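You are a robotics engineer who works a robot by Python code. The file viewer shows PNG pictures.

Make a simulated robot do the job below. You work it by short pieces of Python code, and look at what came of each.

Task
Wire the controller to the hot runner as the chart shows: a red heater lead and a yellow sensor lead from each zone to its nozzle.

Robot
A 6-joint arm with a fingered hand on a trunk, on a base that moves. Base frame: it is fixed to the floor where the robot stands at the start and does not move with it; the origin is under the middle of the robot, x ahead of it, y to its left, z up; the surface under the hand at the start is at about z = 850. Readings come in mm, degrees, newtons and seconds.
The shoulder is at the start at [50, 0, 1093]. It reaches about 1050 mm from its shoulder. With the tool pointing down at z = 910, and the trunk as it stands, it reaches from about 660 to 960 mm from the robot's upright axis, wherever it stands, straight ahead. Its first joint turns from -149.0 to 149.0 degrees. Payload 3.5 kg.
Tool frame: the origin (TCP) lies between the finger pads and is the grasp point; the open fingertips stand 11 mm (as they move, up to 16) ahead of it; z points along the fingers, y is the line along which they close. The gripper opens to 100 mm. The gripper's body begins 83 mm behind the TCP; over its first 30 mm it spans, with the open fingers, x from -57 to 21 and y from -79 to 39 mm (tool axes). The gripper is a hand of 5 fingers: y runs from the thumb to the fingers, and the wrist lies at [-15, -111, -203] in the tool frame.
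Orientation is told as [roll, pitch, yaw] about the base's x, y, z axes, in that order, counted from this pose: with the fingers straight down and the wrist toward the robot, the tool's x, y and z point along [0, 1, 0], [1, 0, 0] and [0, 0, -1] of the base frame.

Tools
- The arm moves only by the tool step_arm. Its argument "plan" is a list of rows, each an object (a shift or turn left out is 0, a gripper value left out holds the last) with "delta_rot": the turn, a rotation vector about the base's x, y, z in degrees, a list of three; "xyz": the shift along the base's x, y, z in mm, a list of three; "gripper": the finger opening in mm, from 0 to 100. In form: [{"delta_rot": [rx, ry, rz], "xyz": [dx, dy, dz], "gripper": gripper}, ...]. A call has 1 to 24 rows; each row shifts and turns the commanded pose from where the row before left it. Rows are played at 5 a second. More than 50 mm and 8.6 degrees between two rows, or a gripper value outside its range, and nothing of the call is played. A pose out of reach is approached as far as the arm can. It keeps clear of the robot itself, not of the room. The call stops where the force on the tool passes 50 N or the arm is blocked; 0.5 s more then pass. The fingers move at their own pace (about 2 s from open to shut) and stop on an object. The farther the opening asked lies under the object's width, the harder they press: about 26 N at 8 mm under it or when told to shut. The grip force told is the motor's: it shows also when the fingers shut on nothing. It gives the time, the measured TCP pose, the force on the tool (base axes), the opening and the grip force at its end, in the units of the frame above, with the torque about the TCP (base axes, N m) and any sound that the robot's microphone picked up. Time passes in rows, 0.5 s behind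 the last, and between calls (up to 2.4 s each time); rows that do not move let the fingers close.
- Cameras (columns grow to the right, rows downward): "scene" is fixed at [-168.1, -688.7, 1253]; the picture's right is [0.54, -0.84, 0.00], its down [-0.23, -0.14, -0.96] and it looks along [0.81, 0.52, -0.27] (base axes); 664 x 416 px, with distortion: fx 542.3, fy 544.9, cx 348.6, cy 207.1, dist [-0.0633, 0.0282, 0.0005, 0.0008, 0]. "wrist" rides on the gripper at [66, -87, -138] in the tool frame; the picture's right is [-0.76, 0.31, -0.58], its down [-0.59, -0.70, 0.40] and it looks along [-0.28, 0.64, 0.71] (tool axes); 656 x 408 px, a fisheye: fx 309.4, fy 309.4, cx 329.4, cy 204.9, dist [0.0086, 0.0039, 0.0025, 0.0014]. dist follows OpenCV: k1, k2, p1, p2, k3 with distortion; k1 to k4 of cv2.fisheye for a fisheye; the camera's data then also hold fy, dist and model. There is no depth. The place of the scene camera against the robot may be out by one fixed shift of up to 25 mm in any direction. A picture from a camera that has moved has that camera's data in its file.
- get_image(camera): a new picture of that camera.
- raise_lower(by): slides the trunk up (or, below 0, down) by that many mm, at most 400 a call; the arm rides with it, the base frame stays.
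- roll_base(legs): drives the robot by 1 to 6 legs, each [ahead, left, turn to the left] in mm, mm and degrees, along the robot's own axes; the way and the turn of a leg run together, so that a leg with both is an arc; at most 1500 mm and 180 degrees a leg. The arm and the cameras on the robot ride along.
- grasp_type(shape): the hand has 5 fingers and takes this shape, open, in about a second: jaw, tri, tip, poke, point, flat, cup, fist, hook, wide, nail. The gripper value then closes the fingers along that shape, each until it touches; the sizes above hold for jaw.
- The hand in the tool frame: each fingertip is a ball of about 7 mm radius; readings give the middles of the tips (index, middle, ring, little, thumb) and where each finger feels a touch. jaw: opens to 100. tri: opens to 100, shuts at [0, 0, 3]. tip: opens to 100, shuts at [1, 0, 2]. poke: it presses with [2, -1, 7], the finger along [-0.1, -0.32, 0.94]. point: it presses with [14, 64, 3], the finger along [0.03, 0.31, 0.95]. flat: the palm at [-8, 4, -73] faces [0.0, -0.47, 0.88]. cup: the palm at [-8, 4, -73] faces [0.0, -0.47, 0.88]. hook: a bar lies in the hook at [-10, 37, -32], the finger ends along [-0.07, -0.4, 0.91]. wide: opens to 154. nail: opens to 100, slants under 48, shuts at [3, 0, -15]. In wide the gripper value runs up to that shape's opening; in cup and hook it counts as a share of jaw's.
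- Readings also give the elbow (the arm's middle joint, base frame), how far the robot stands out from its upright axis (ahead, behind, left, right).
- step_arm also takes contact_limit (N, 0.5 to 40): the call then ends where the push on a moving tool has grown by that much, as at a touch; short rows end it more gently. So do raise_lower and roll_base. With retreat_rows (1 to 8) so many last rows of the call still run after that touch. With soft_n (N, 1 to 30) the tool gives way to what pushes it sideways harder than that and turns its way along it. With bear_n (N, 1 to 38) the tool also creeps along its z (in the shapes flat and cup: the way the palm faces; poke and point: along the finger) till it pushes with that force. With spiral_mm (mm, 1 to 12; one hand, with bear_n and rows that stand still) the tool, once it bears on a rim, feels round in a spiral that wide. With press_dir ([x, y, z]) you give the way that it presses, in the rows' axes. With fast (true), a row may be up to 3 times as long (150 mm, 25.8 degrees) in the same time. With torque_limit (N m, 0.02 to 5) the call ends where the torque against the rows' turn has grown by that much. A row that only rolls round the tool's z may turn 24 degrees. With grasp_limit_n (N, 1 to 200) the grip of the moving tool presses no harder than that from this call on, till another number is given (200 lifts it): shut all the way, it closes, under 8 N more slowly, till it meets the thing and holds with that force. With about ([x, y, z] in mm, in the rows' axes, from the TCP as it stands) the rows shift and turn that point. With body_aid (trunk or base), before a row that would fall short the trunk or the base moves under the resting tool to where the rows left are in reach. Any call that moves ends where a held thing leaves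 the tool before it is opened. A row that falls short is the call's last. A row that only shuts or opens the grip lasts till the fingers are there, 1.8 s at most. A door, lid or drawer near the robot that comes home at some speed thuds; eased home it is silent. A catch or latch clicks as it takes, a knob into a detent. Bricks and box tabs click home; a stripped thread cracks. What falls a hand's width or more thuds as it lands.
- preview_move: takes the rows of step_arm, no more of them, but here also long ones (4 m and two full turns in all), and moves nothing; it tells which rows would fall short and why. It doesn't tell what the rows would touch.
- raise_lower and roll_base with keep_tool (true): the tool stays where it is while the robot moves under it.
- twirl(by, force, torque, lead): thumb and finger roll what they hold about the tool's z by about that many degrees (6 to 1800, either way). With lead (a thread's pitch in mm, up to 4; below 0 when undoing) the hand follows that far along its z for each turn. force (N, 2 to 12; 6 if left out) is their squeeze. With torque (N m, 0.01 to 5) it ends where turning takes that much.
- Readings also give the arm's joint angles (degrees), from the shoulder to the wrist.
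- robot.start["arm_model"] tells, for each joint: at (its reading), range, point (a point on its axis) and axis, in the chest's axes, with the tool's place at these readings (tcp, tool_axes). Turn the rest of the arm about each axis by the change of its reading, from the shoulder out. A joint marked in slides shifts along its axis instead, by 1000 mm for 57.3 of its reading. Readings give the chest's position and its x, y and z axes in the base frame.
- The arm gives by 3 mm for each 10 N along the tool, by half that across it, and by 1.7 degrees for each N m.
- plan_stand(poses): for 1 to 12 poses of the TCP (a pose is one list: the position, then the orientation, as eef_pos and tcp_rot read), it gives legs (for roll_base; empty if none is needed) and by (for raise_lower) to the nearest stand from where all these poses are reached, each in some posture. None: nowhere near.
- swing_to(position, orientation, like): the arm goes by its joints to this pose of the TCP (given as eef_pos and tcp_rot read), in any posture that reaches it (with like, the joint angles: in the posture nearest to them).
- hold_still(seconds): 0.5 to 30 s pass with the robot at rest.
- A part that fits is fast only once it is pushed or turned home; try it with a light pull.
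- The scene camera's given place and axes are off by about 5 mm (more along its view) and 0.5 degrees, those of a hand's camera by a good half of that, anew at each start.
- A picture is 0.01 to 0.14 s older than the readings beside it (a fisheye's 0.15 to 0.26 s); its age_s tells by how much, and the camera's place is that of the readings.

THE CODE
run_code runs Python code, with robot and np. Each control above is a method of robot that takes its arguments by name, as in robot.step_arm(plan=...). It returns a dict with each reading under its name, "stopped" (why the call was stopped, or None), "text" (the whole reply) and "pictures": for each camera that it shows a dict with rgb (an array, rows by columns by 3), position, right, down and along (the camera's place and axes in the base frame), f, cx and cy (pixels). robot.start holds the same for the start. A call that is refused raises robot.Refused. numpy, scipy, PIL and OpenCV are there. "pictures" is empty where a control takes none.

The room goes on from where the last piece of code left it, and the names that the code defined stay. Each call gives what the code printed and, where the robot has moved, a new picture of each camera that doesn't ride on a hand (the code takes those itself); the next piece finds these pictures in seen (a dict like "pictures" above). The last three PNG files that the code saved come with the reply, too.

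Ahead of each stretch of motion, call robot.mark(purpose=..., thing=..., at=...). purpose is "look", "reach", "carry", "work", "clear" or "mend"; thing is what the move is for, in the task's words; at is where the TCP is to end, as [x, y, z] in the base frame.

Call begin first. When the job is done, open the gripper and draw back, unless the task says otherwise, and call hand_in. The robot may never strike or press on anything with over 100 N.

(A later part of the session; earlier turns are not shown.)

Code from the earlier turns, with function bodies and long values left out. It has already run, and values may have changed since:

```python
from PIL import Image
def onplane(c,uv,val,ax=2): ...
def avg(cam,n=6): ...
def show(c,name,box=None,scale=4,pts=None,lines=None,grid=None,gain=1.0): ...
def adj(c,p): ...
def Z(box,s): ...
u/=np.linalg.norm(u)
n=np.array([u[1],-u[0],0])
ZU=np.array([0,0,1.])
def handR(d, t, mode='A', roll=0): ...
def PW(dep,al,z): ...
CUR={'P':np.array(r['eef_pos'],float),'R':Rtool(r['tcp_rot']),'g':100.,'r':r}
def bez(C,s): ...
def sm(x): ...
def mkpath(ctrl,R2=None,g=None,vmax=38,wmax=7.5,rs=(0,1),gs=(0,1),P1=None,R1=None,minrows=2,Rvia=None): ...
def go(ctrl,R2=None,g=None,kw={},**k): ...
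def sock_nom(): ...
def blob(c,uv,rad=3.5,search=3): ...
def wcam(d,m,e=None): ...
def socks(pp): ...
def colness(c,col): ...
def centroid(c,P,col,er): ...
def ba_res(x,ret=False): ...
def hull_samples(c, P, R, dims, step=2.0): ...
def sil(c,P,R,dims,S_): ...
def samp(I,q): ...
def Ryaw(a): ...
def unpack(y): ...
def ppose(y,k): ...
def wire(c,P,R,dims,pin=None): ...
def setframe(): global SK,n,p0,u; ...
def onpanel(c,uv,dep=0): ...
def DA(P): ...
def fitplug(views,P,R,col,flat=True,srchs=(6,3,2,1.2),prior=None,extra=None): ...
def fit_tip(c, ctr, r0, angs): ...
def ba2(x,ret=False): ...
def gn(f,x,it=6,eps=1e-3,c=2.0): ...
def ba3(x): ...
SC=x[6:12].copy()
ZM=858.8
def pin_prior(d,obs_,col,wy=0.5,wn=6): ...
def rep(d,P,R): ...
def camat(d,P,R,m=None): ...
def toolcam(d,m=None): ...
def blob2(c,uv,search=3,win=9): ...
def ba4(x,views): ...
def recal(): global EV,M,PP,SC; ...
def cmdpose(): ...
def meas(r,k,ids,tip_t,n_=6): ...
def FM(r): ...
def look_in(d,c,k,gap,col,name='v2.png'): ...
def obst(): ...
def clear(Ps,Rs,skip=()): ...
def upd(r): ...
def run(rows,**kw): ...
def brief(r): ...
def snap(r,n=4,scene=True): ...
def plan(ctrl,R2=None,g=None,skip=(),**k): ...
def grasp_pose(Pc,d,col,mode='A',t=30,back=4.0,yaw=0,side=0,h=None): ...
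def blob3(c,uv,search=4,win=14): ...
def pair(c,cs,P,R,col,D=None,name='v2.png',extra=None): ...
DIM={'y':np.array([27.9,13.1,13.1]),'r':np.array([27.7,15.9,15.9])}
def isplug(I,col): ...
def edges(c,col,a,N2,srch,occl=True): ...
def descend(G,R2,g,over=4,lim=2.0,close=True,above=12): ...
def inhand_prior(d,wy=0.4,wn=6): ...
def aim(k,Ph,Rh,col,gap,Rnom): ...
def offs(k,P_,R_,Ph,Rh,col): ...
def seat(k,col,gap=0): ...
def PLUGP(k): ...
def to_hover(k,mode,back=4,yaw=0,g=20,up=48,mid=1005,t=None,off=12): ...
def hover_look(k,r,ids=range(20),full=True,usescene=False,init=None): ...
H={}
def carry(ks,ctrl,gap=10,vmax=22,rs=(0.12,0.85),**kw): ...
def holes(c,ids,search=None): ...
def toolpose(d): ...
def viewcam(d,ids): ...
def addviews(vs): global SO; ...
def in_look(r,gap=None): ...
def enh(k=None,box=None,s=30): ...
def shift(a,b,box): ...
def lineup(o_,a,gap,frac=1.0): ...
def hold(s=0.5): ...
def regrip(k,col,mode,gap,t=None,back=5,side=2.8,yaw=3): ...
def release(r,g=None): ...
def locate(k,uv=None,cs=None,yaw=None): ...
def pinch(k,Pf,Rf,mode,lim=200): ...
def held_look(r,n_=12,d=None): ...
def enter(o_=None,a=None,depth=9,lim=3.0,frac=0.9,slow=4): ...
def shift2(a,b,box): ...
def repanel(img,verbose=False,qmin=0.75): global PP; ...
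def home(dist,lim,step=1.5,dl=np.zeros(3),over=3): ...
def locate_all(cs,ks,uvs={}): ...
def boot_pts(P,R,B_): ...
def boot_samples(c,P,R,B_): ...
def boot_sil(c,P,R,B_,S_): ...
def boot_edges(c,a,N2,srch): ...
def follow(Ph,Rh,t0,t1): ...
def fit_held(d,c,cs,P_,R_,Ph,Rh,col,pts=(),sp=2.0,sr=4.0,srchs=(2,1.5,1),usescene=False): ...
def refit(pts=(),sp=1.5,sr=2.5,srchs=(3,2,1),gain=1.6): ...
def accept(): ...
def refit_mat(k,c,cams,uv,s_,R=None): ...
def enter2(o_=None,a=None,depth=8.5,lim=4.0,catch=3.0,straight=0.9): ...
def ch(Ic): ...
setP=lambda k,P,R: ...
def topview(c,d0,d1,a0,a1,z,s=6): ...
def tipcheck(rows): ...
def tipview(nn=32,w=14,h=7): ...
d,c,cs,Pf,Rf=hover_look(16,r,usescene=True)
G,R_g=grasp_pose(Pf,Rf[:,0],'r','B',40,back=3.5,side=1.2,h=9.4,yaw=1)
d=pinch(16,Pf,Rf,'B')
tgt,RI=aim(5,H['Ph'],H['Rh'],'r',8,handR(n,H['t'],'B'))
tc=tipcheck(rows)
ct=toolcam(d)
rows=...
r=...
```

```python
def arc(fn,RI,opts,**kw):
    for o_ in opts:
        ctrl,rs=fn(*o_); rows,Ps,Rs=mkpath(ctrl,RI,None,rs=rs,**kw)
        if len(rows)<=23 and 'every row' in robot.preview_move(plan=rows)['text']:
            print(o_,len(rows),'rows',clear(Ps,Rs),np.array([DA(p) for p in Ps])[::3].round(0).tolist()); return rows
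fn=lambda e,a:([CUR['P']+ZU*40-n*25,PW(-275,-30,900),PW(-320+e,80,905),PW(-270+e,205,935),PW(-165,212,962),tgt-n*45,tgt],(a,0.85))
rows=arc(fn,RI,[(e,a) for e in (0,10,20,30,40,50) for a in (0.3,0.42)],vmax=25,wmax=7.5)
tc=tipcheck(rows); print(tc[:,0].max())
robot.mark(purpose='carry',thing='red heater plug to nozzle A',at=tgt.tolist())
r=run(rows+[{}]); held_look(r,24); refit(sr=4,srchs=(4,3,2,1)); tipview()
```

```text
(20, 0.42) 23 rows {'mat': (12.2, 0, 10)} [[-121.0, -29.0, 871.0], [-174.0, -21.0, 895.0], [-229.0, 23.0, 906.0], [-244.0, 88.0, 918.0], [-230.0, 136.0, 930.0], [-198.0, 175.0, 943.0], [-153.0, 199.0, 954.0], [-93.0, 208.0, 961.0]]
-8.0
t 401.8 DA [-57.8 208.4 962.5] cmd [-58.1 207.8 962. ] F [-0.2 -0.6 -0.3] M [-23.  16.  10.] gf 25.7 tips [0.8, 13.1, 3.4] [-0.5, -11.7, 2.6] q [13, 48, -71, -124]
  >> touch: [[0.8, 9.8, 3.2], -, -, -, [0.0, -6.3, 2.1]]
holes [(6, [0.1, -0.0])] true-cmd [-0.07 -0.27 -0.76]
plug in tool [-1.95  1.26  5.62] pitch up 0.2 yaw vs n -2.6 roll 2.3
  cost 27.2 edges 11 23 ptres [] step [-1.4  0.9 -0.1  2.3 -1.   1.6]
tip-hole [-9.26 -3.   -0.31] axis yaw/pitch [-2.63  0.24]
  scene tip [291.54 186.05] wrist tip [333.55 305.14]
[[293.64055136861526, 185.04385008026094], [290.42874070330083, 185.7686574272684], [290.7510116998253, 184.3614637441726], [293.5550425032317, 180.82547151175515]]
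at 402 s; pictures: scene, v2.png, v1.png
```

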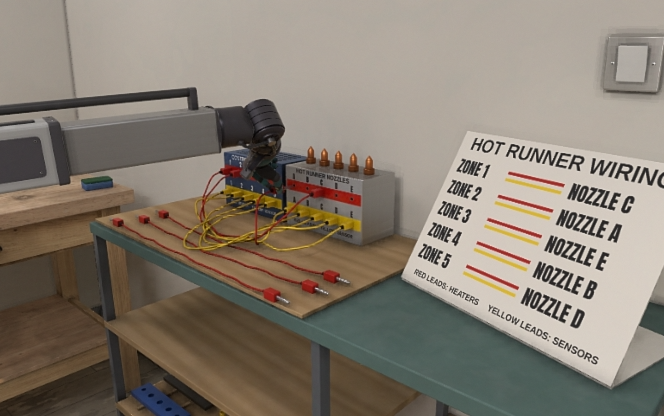

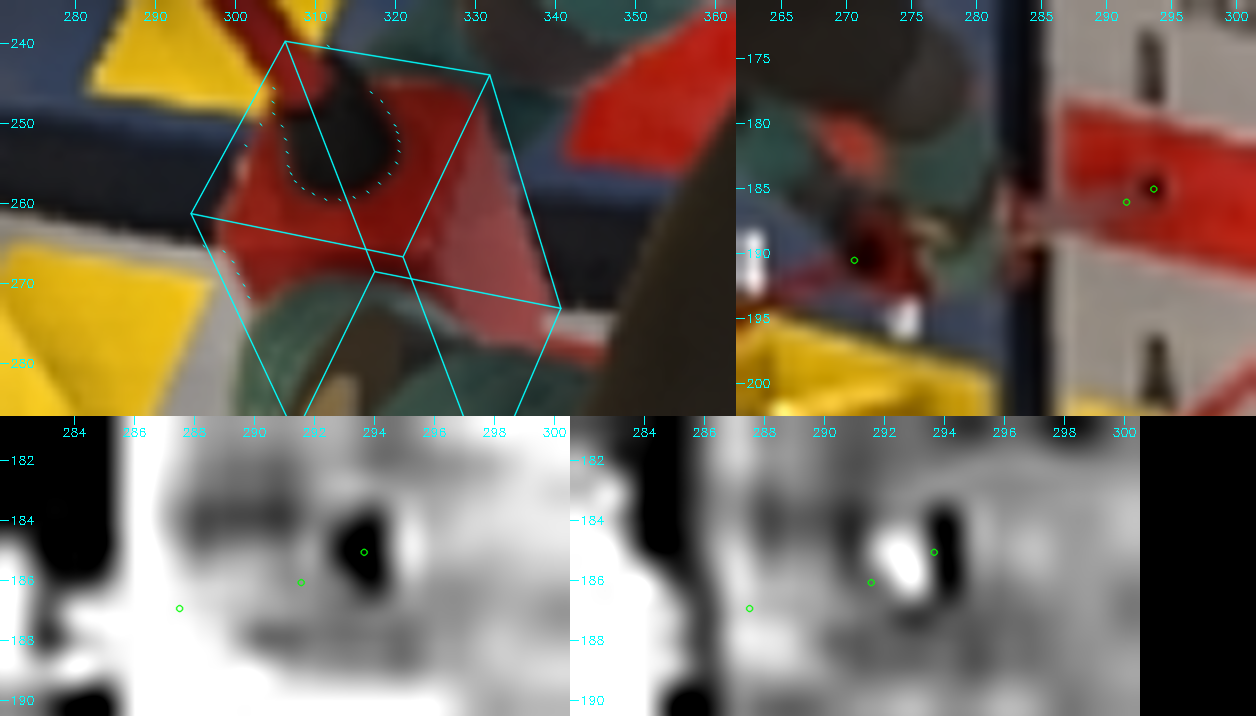

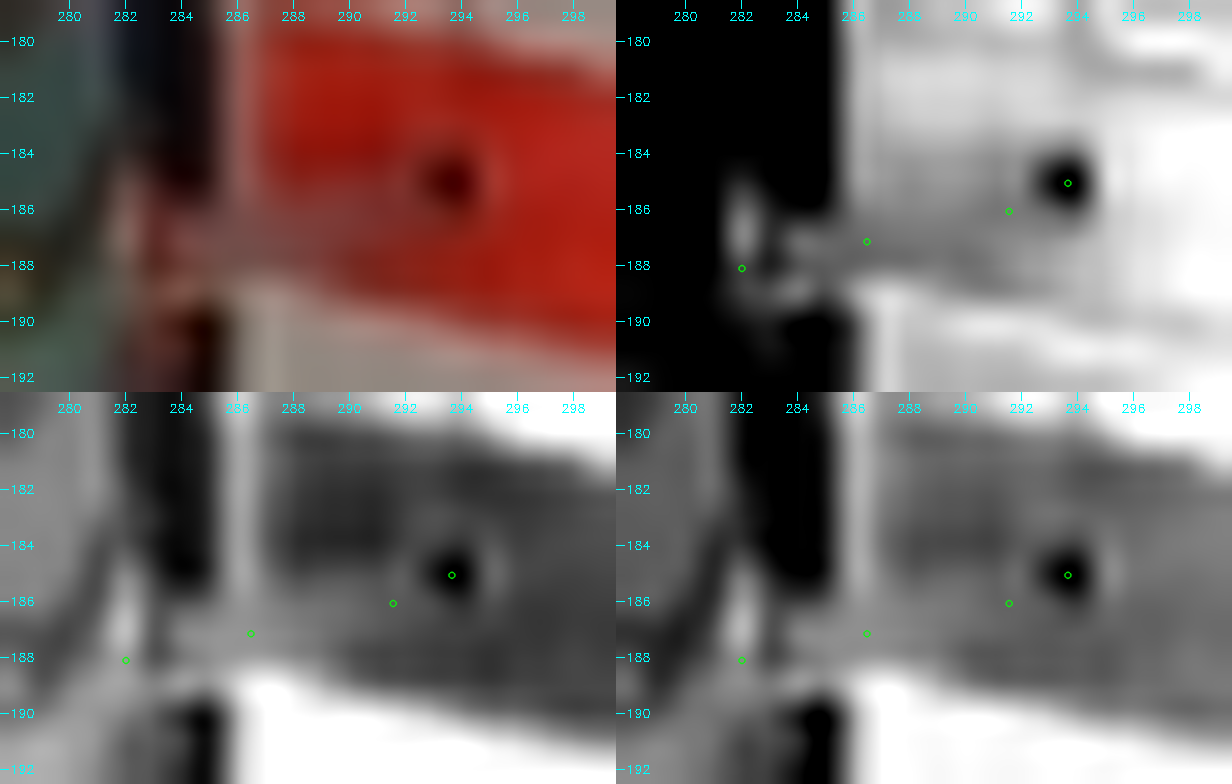

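```python
r=enter2([-9.2,-3.7,-0.4],depth=13,lim=4.5); r=hold(); in_look(r)
```

```text
t 404.8 DA [-37.2 210.4 963.4] cmd [-36.8 209.7 962.7] F [-1.1 -0.9  0.2] M [-31.   5.   0.] gf 26.0 tips [1.5, 11.6, 3.3] [1.3, -12.2, 2.7] q [14, 48, -70, -124]
  >> touch: [[1.0, 8.8, 3.3], -, -, -, [0.6, -7.5, 3.1]]
  >> stopped in row 11: the force on the tool changed by as much as was asked; the commanded pose now lies on the r
t 405.3 DA [-37.2 210.4 963.4] cmd [-36.8 209.7 962.7] F [-0.6 -0.6 -0.1] M [-21.   6. -20.] gf 26.1 tips [1.5, 11.6, 3.3] [1.3, -12.2, 2.7] q [14, 48, -70, -124]
  >> touch: [[0.5, 8.7, 2.4], -, -, -, [1.2, -6.8, 2.9]]
holes 1 gap by hand 18.1 body off axis [1.53 0.86]
at 405 s; pictures: scene, v2.png
```

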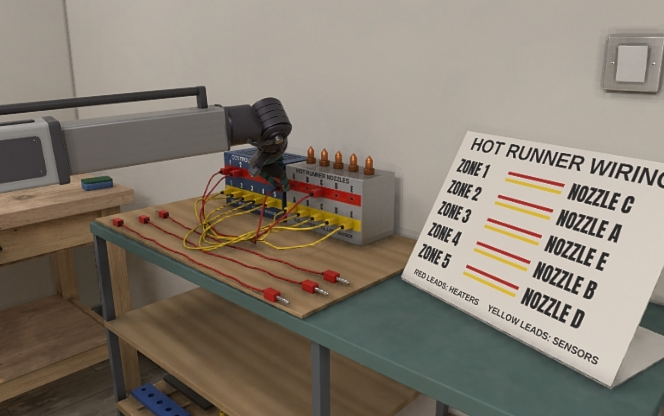

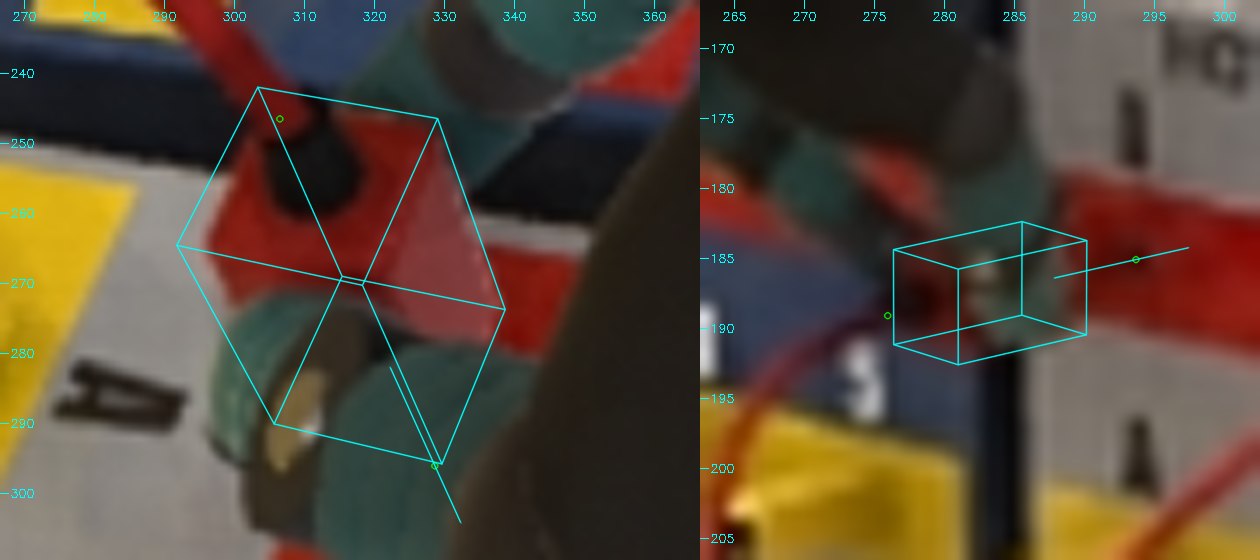

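```python
r=home(24,19,step=1.8,dl=u*0.2-ZU*0.3,over=4)
if 'snap' in r['text']:
    r=release(r); in_look(r,0)
    cs=adj(avg('scene',24),SC)
    Image.fromarray(show(cs,None,(100,150,390,310),5,grid=10,gain=1.25)).save('v1.png')
else:
    r=hold(); in_look(r)
```

```text
t 408.1 DA [-17.3 210.5 963.7] cmd [-13.7 210.  962.3] F [-13.1  -0.4  -0.4] M [ 8. 72. 20.] gf 25.9 tips [1.5, 11.6, 3.3] [1.9, -12.3, 3.7] q [15, 48, -70, -124]
  >> touch: [[0.8, 8.6, 3.7], -, -, -, [2.4, -8.4, 1.9]]
  >> heard: snap
t 410.2 DA [-20.2 209.8 961.2] cmd [-21.1 209.1 962.1] F [-0.7  0.4 -0.3] M [12. -8. 30.] gf 0.0 tips [0.1, 21.5, 4.2] [0.1, -21.6, 3.1] q [15, 48, -70, -124]
holes 2 gap by hand 1.4 body off axis [ 0.26 -0.63]
at 410 s; pictures: scene, v2.png, v1.png
```

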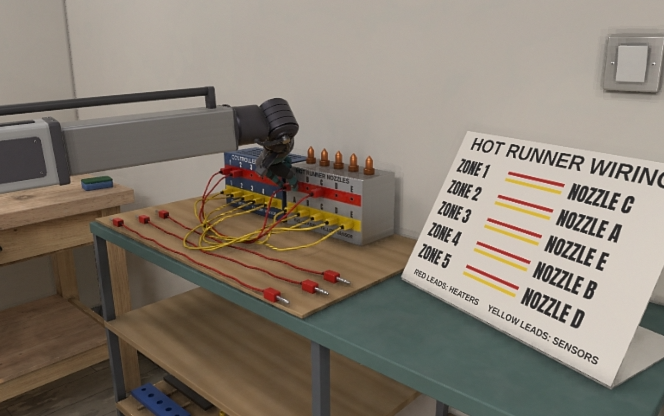

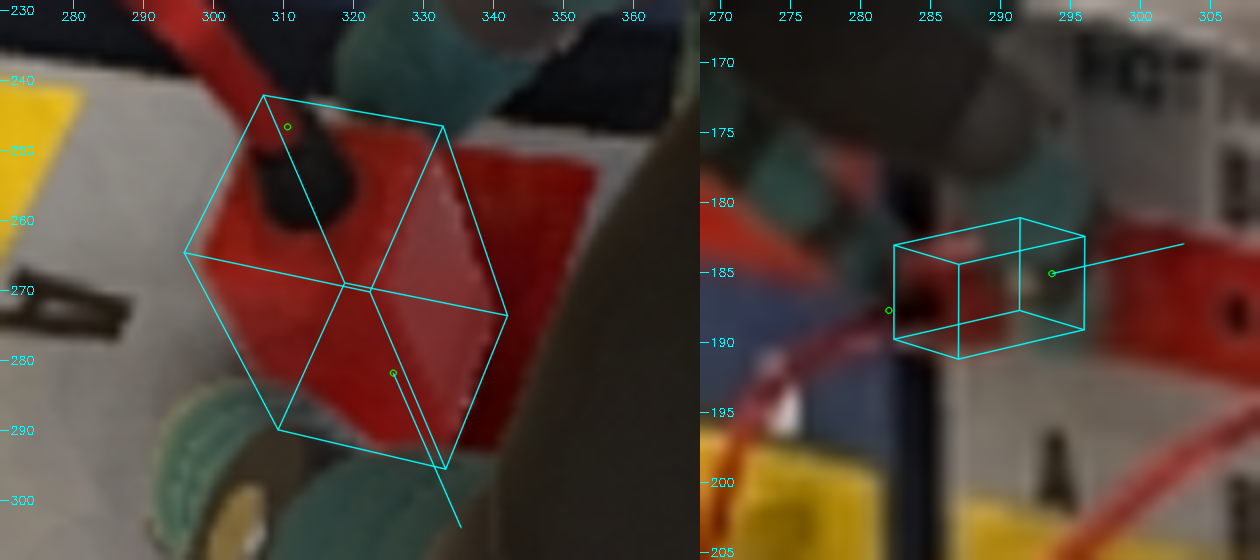

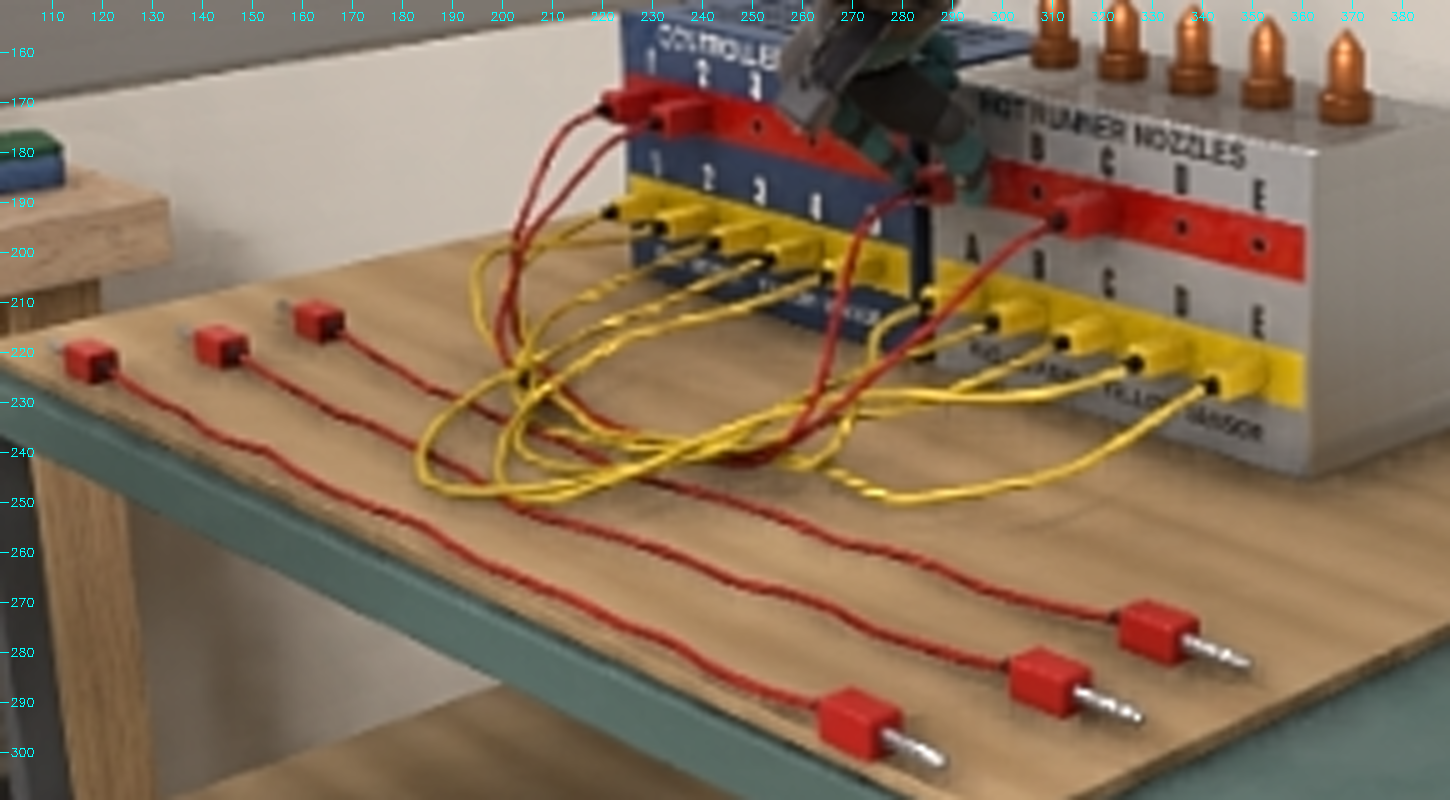

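```python
rows,G=to_hover(4,'A',back=18,g=23,up=55,off=14,mid=1030)
robot.mark(purpose='reach',thing='left plug of the third red heater lead',at=(G+u*14).tolist())
r=run(rows+[{}]); d,c,cs,Pf,Rf=hover_look(4,r)
```

```text
17 rows; every row is in reach {'p5': (0.6, 0, 1)} hover [-192.5   485.98  926.57]
t 414.0 DA [-192.4  486.6  927.3] cmd [-193.3  485.7  926.4] F [ 0.2  0.1 -0.3] M [ 23. -16. -10.] gf 0.2 tips [0.0, 17.3, 3.9] [-0.4, -18.5, 3.2] q [5, 20, -48, 16]
plug [-179.18  504.44  866.75] moved [-1.43 -0.42  0.41] cost 4.9 47
at 414 s; pictures: scene, v1.png
```

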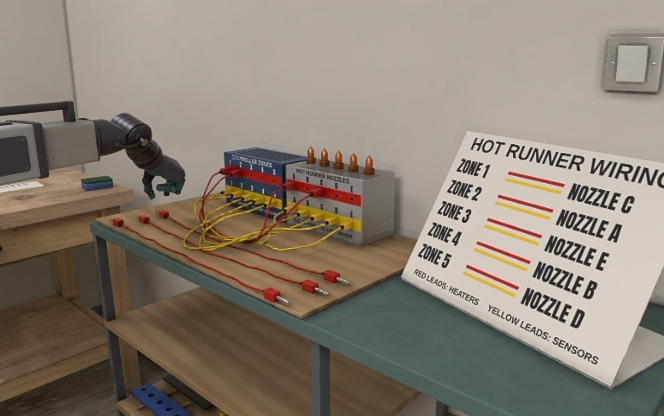

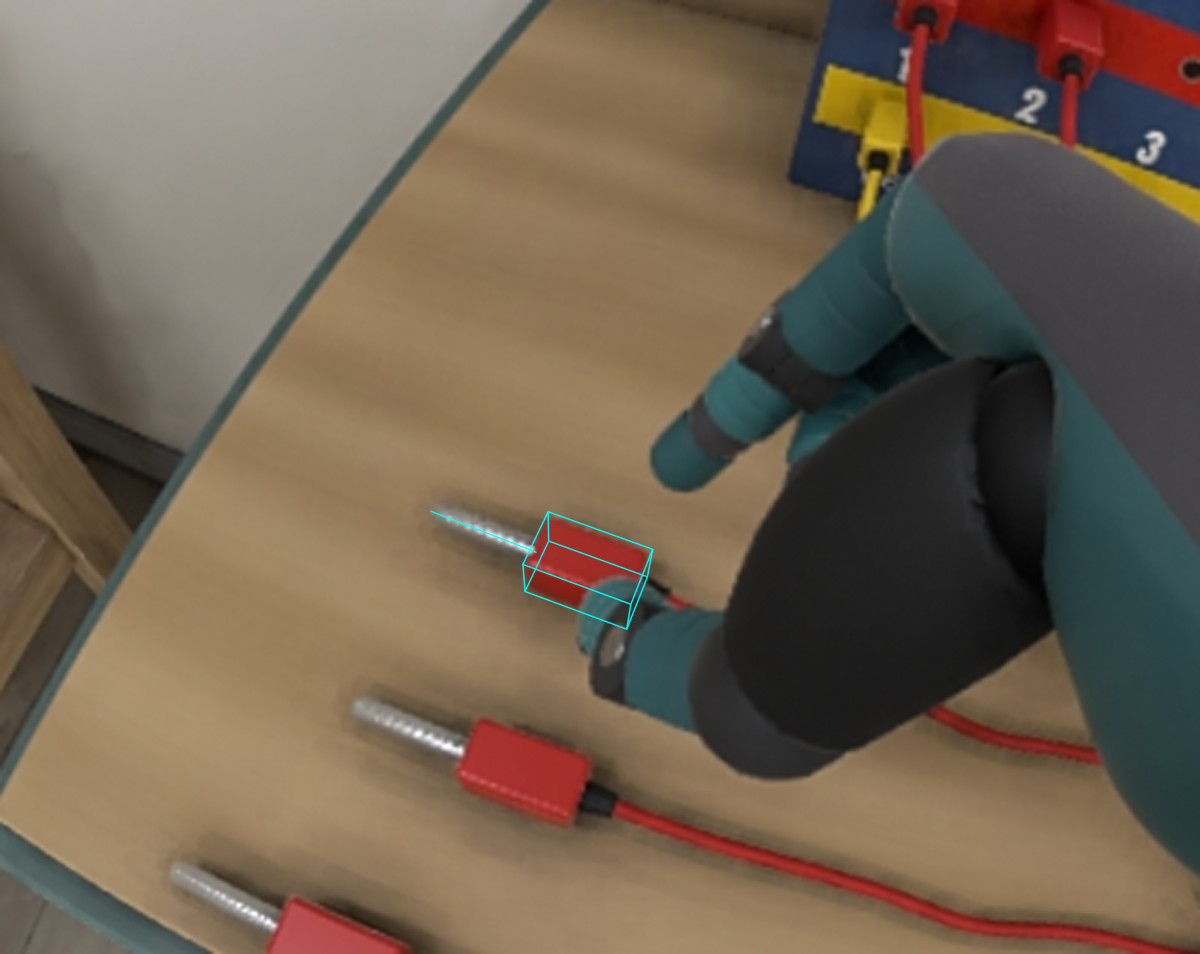

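```python
setP(2,*refit_mat(2,c,[c],(100+354/3,90+705/3),43.85)); T0=onplane(c,(100+171/3,90+867/3),ZM+7.95)[0]; print(DA(T0))
G,R_g=grasp_pose(Pf,Rf[:,0],'r','A',30,back=3.5,side=1.2,h=9.8,yaw=0)
r=descend(G,R_g,None,over=0.5,lim=3.0,close=False)
d=pinch(4,Pf,Rf,'A')
ok=d['tips'][0,1]-d['tips'][4,1]<27 and abs(CUR['P'][2]-G[2])<2
tgt,RI=aim(3,H['Ph'],H['Rh'],'r',7,handR(n,H['t'],'A')); H['k']=3
rows=plan([CUR['P']+ZU*70,PW(-195,470,985),PW(-160,340,990),tgt-n*45+ZU*6,tgt],RI,None,vmax=24,wmax=7,rs=(0.1,0.7))
tc=tipcheck(rows); print(tc[::2].tolist(),tc[:,0].max())
if ok:
    robot.mark(purpose='carry',thing='red heater plug to zone 4',at=tgt.tolist())
    r=run(rows+[{}]); held_look(r,20); refit(); tipview()
```

```text
plug [-233.3   500.48  866.75] moved [-0.21  1.25 -0.85] cost 14.4 61
[-287.54  566.15  866.75]
{'mat': (14.6, 9, 10)}
t 417.3 DA [-179.   500.6  871.2] cmd [-180.3  499.5  870.6] F [-0.5  0.  -0.8] M [-12.   8. -30.] gf 0.1 tips [0.0, 17.3, 3.9] [-0.4, -18.5, 3.2] q [6, 21, -43, 15]
vs G [ 0.25  0.17 -0.75]
t 418.6 DA [-179.2  500.5  871.1] cmd [-179.6  499.3  871.4] F [ 0.  -0.1  0.2] M [-30.  -5.  10.] gf 16.1 tips [0.7, 16.7, 3.3] [1.0, -8.8, 1.9] q [6, 21, -43, 15]
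  >> touch: [[1.3, 13.2, 3.1], -, -, -, [0.6, -2.4, 2.0]]
plug in tool [2.43 3.82 6.54] pitch up 30.6 yaw vs n 10.6 roll 0.2
  cost 4.4 edges 37 0 ptres [] step [ 1.  -0.4  0.2  0.2 -0.6  0.9]
19 rows; every row is in reach {'mat': (14.6, 0, 10)}
[[-174.0, 548.0, 877.0], [-169.0, 539.0, 912.0], [-157.0, 520.0, 935.0], [-144.0, 492.0, 952.0], [-130.0, 458.0, 963.0], [-115.0, 423.0, 969.0], [-98.0, 388.0, 972.0], [-79.0, 354.0, 971.0], [-40.0, 329.0, 965.0], [-7.0, 325.0, 959.0]] -7.0
t 423.5 DA [-57.5 326.8 961.7] cmd [-56.9 329.1 962.7] F [ 0.4 -0.  -0.3] M [ 6. 21. 50.] gf 11.6 tips [-0.1, 16.2, 3.5] [1.0, -8.8, 1.9] q [13, -44, -77, 118]
  >> touch: [[0.7, 12.2, 2.8], -, -, -, [0.9, -4.3, 2.0]]
holes [(2, [-0.6, -0.0]), (3, [0.1, 0.1]), (4, [0.6, 0.1])] true-cmd [ 0.78 -1.29 -0.26]
plug in tool [3.02 4.02 5.82] pitch up 1.7 yaw vs n -0.4 roll -3.2
  cost 3.3 edges 38 0 ptres [] step [ 0.4 -0.4  1.2  2.1 -1.9  0.8]
tip-hole [-6.71 -1.14  1.66] axis yaw/pitch [-0.41  1.7 ]
  scene tip [260.31 177.45] wrist tip [246.21 232.23]
[[262.17472442422354, 177.6153119866226], [258.9822514568333, 178.26067069904508], [259.60526898965406, 177.00893496724237], [262.03332118079743, 173.622127474495]]
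at 423 s; pictures: scene, v2.png, v1.png
```

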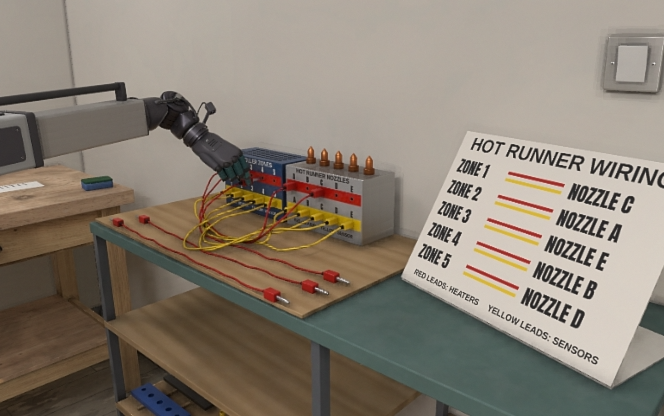

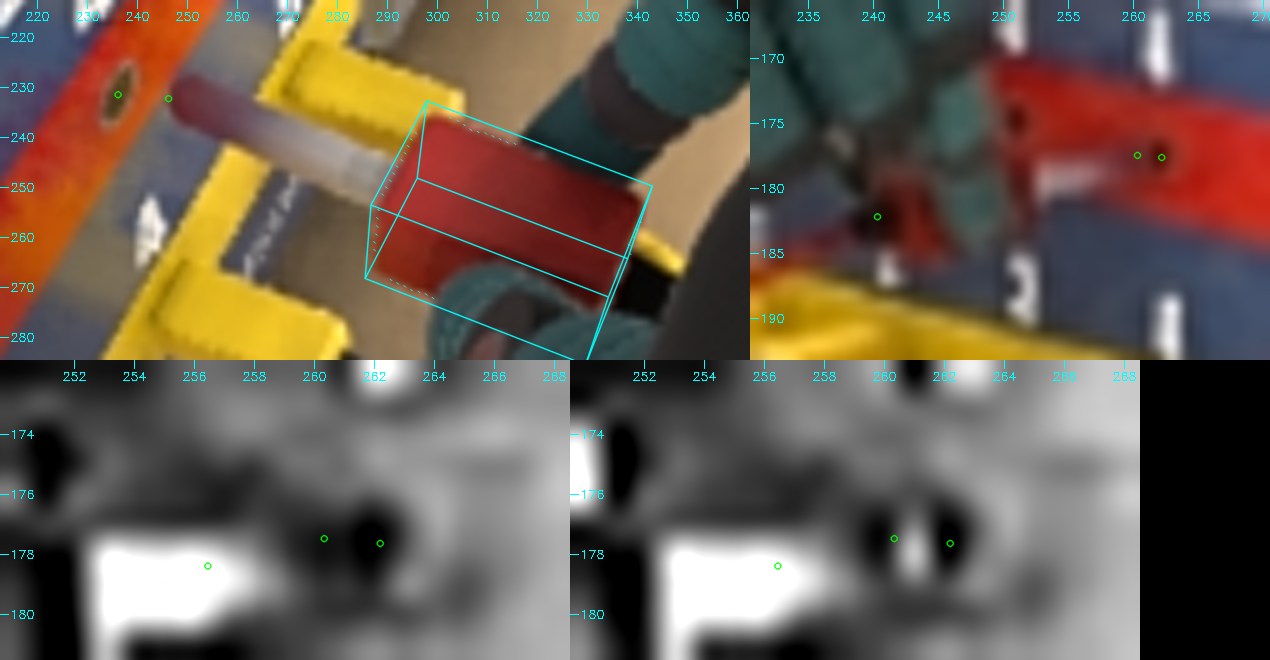

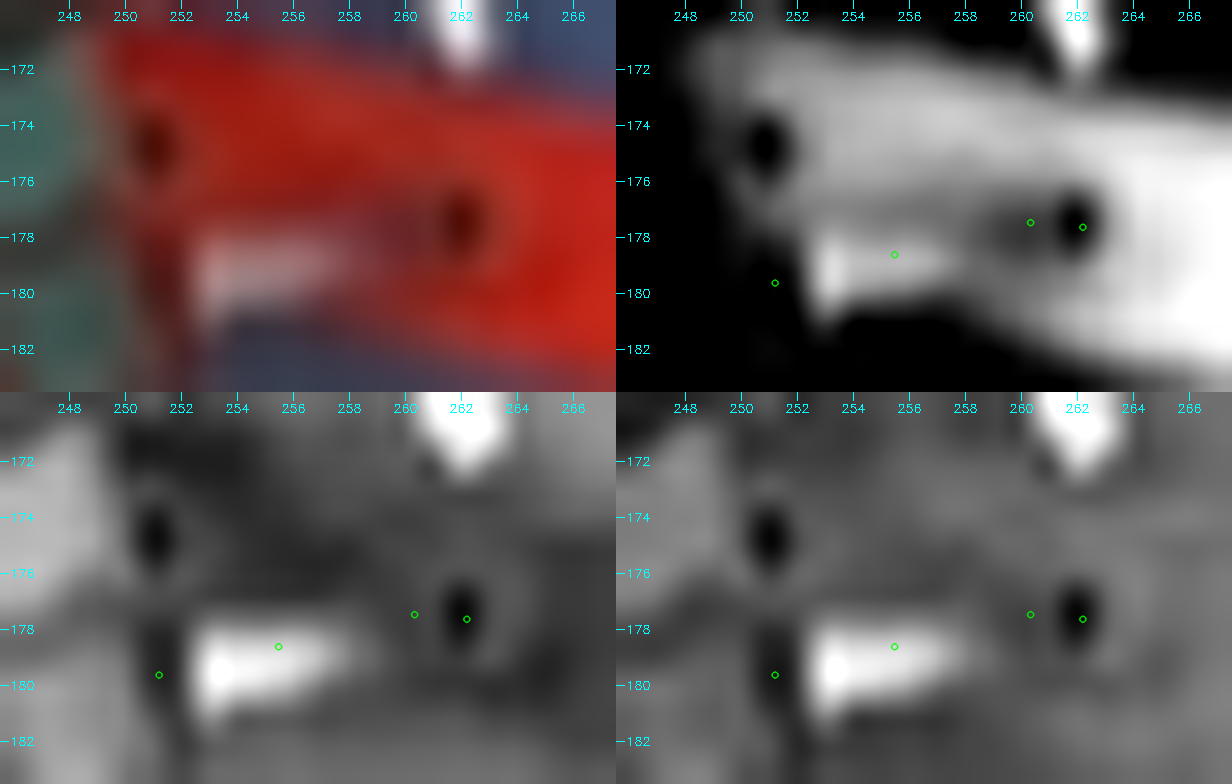

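```python
refit([('s','tip',(260.4,177.85),.25),('w','tip',(246.0,231.0),.5)])
o=H['o'].copy(); r=enter2(o,depth=13,lim=4.5); r=hold(); in_look(r)
```

```text
plug in tool [2.93 4.13 6.15] pitch up 2.0 yaw vs n -1.0 roll -3.6
  cost 6.0 edges 38 0 ptres [[0.1, -0.3], [0.6, 0.6]] step [ 0.4 -0.6  0.9  2.4 -2.3  0.2]
tip-hole [-6.63 -1.72  1.56] axis yaw/pitch [-1.03  2.01]
  scene tip [260.48 177.52] wrist tip [246.56 231.56]
t 426.0 DA [-37.6 330.2 961.6] cmd [-37.3 329.7 962.8] F [-3.   0.3 -0.4] M [  2. -10. -30.] gf 12.6 tips [-0.1, 16.2, 3.5] [-0.4, -9.9, 1.5] q [14, -44, -77, 118]
  >> touch: [[1.2, 11.2, 3.1], -, -, -, [0.2, -4.0, 1.3]]
t 426.5 DA [-37.6 330.3 961.6] cmd [-37.3 329.7 962.8] F [-1.8  0.1 -0.5] M [  1.  51. -10.] gf 11.7 tips [-0.1, 16.2, 3.5] [-0.4, -9.9, 1.5] q [14, -44, -77, 118]
  >> touch: [[0.9, 11.5, 2.8], -, -, -, [0.5, -3.1, 2.5]]
holes 2 gap by hand 18.4 body off axis [-0.26 -0.2 ]
at 426 s; pictures: scene, v2.png
```

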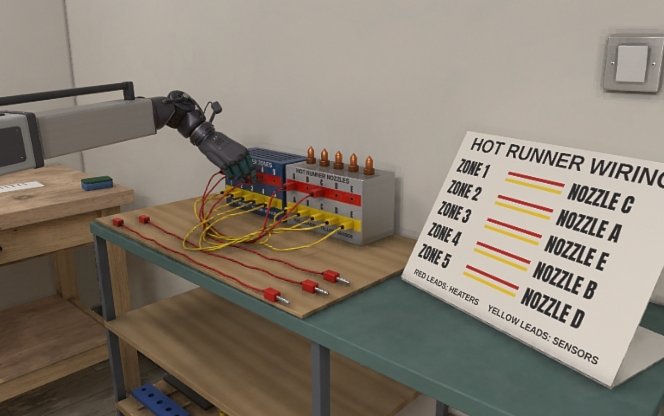

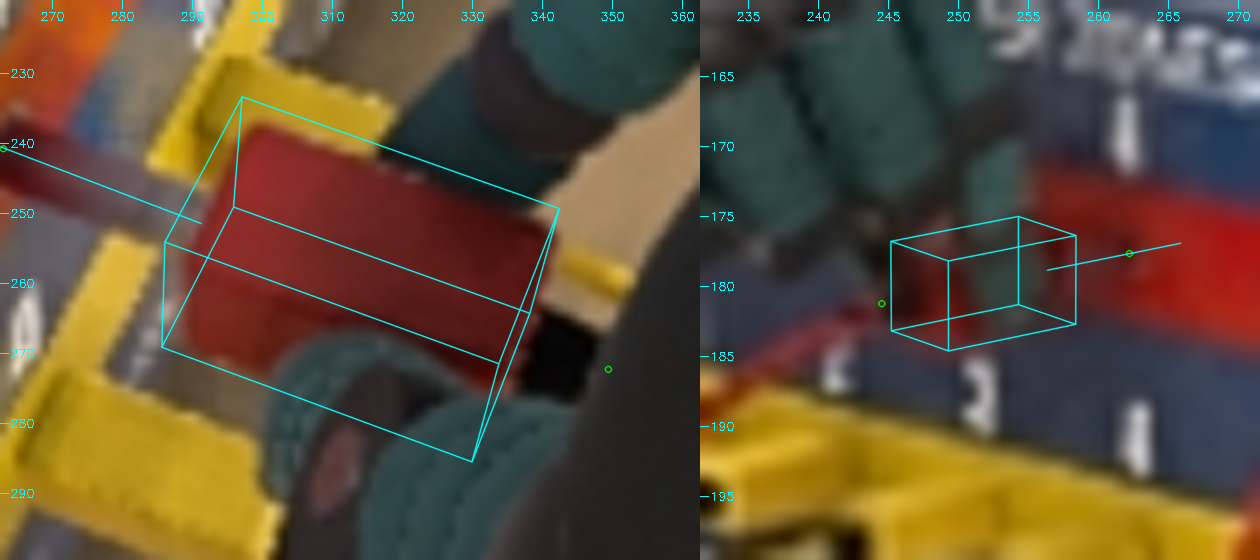

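```python
r=home(25,19,step=1.8,dl=u*2.0-ZU*0.1,over=6)
if 'snap' in r['text']:
    r=release(r); in_look(r,0)
    cs=adj(avg('scene',24),SC); locate_all(cs,[14,12,10])
else:
    r=hold(); in_look(r)
```

```text
t 429.6 DA [-15.9 330.5 963.6] cmd [-11.9 331.7 962.6] F [-13.2  -1.2  -2.4] M [  33.   46. -130.] gf 26.0 tips [-0.1, 16.2, 3.5] [-1.5, -6.9, 1.1] q [16, -44, -77, 118]
  >> touch: [[1.1, 11.2, 3.2], -, -, -, [-0.8, -3.9, 2.7]]
  >> heard: snap
t 431.5 DA [-19.2 326.7 961.2] cmd [-19.9 326.7 962.7] F [ 0.3 -0.5 -0.9] M [12. -8. 30.] gf 0.0 tips [0.4, 18.1, 2.8] [-0.3, -15.3, 2.7] q [15, -44, -76, 118]
holes 2 gap by hand -0.1 body off axis [-3.88 -0.28]
14 [-171.81  -75.81  866.75] yaw -99.7 24 5.4
12 [-228.94  -79.82  866.75] yaw -98.1 24 2.5
10 [-296.08  -57.92  866.75] yaw -101.2 24 5.7
at 431 s; pictures: scene, v2.png, v1.png
```

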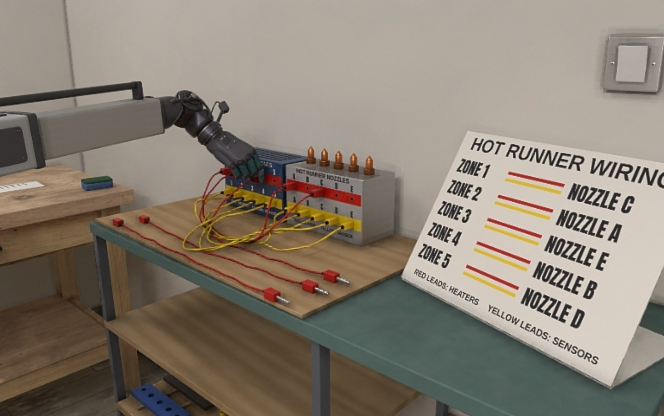

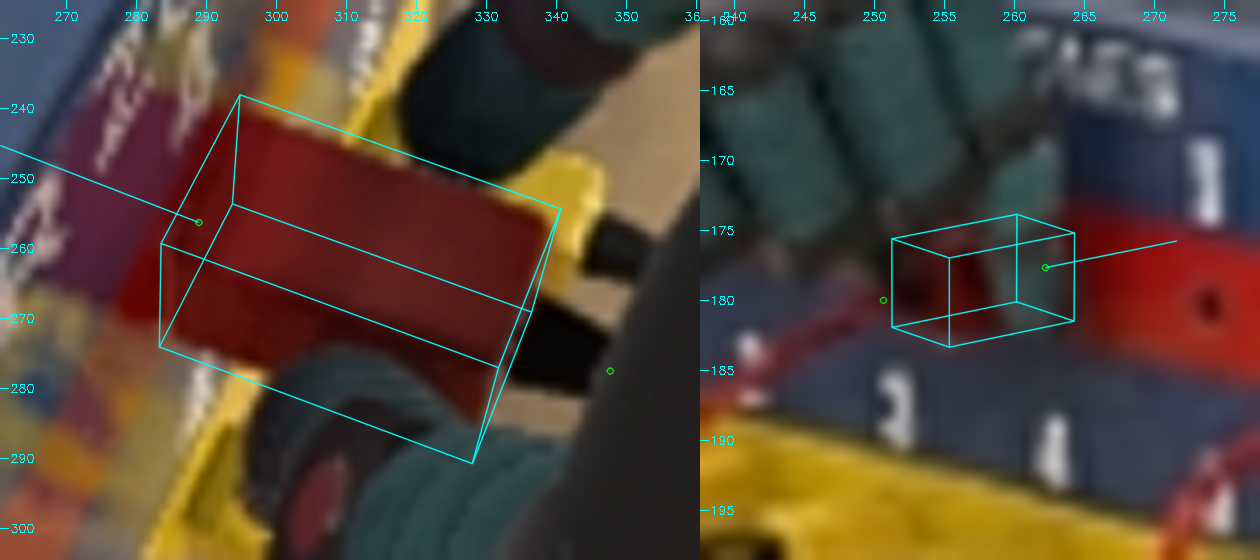

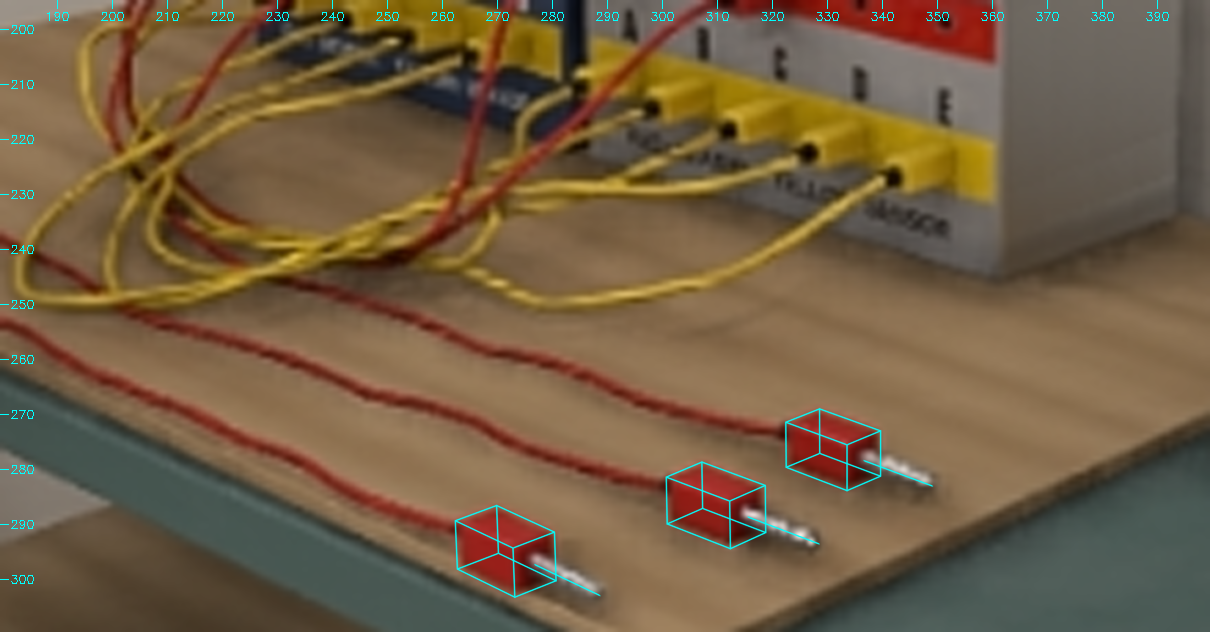

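```python
rows,G=to_hover(14,'B',back=6,g=23,up=42,off=3,t=40,mid=1030)
robot.mark(purpose='reach',thing='right plug of the third red heater lead',at=G.tolist())
r=run(rows+[{}]); d,c,cs,Pf,Rf=hover_look(14,r,usescene=True)
```

```text
18 rows; every row is in reach {'box': (19.6, 0, 1), 'p3': (2.1, 0, 1)} hover [-174.83  -67.76  913.25]
t 436.3 DA [-173.4  -67.7  914.1] cmd [-174.7  -67.6  912.8] F [-0.3  0.5  0.3] M [12. -8. 20.] gf 0.1 tips [-0.5, 18.0, 4.3] [0.1, -19.4, 3.4] q [8, -25, -41, -22]
plug [-171.24  -74.5   866.75] moved [0.79 1.19 0.84] cost 22.0 83
at 436 s; pictures: scene, v1.png
```

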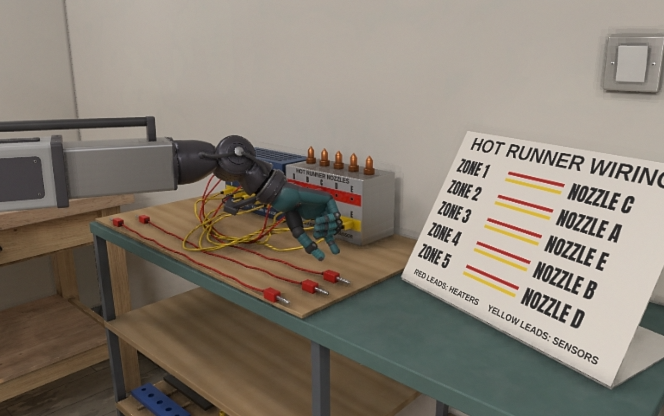

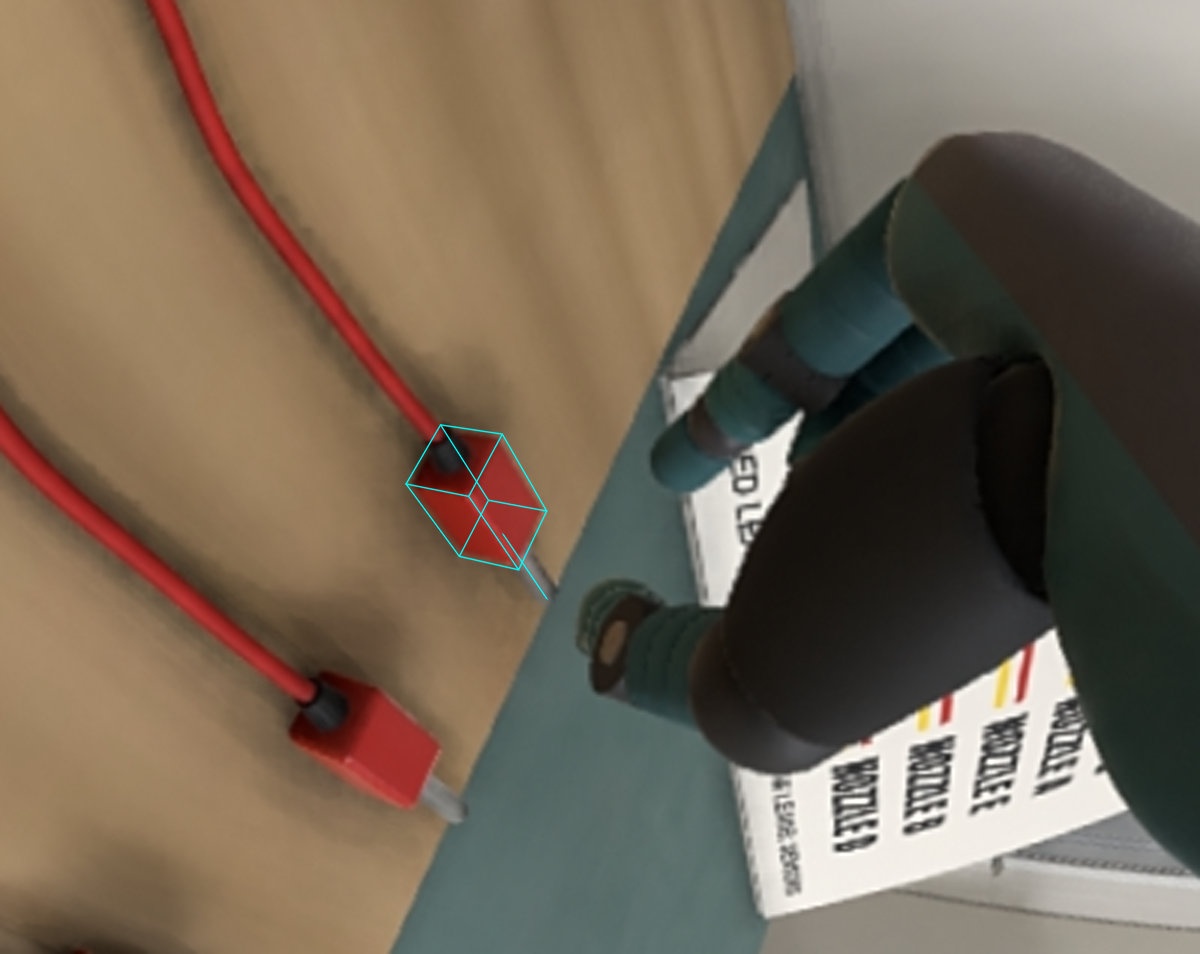

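```python
G,R_g=grasp_pose(Pf,Rf[:,0],'r','B',40,back=3.5,side=1.0,h=9.4,yaw=2)
r=descend(G,R_g,None,over=0.5,lim=2.5,close=False)
d=pinch(14,Pf,Rf,'B'); H['k']=6; print(H['Ph'],H['t'])
ok=d['tips'][0,1]-d['tips'][4,1]<27.5 and abs(CUR['P'][2]-G[2])<2
tgt,RI=aim(6,H['Ph'],H['Rh'],'r',7.5,handR(n,H['t'],'B'))
fn=lambda e,a:([CUR['P']+ZU*55,PW(-245+e,20,935),PW(-240+e,160,965),tgt-n*50+ZU*4,tgt],(a,0.8))
rows=arc(fn,RI,[(e,a) for e in (0,15,30,45) for a in (0.15,0.3)],vmax=25,wmax=7.5)
tc=tipcheck(rows); print(tc[:,0].max())
if ok:
    robot.mark(purpose='carry',thing='red heater plug to nozzle B',at=tgt.tolist())
    r=run(rows+[{}]); held_look(r,24); refit(sr=4,srchs=(4,3,2,1)); tipview()
```

```text
{'mat': (12.3, 6, 10)}
t 439.1 DA [-172.5  -69.8  871.2] cmd [-172.6  -69.3  870.1] F [0.2 0.  0.2] M [34. 36. 30.] gf 0.2 tips [-0.5, 18.0, 4.3] [0.1, -19.4, 3.4] q [8, -23, -36, -24]
  >> touch: [-, -, -, -, [3.5, -20.4, 13.4]]
vs G [-0.22 -0.33 -0.58]
t 440.6 DA [-172.5  -70.   870.8] cmd [-172.7  -69.4  870.2] F [-0.1  0.1  0.7] M [-3. 20.  0.] gf 11.6 tips [1.2, 13.7, 3.0] [0.1, -11.6, 2.1] q [8, -23, -36, -24]
  >> touch: [[1.0, 10.8, 2.9], -, -, -, [-0.6, -5.8, 2.3]]
[-1.41  1.35  5.68] 40.00006416548652
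(0, 0.15) 18 rows {'p7': (16.0, 18, 1), 'mat': (11.9, 0, 10)} [[-173.0, -69.0, 870.0], [-191.0, -37.0, 912.0], [-206.0, 18.0, 933.0], [-201.0, 77.0, 947.0], [-171.0, 127.0, 958.0], [-116.0, 157.0, 963.0], [-56.0, 163.0, 962.0]]
-8.0
t 444.7 DA [-53.2 165.  961.6] cmd [-55.5 163.  962.5] F [-1.   0.8  0.2] M [ 35. -24.  10.] gf 11.7 tips [1.1, 13.4, 3.1] [1.1, -12.7, 1.6] q [14, 49, -73, -127]
  >> touch: [[0.3, 8.6, 3.4], -, -, -, [1.2, -8.2, 1.6]]
holes [(2, [0.2, -0.1])] true-cmd [ 0.88  0.18 -2.66]
plug in tool [-1.86  0.24  6.41] pitch up 2.5 yaw vs n -7.4 roll -1.2
  cost 18.5 edges 15 25 ptres [] step [ 1.2 -0.5 -0.1 -1.6 -2.2 -4.5]
tip-hole [-5.69 -7.03 -0.61] axis yaw/pitch [-7.33  2.49]
  scene tip [307.34 189.41] wrist tip [332.95 311.41]
[[307.01163964182723, 188.2021058251493], [303.79883945262054, 188.96217883470564], [303.9815485248525, 187.4863144091908], [306.952385483563, 183.88922284782308]]
at 445 s; pictures: scene, v2.png, v1.png
```

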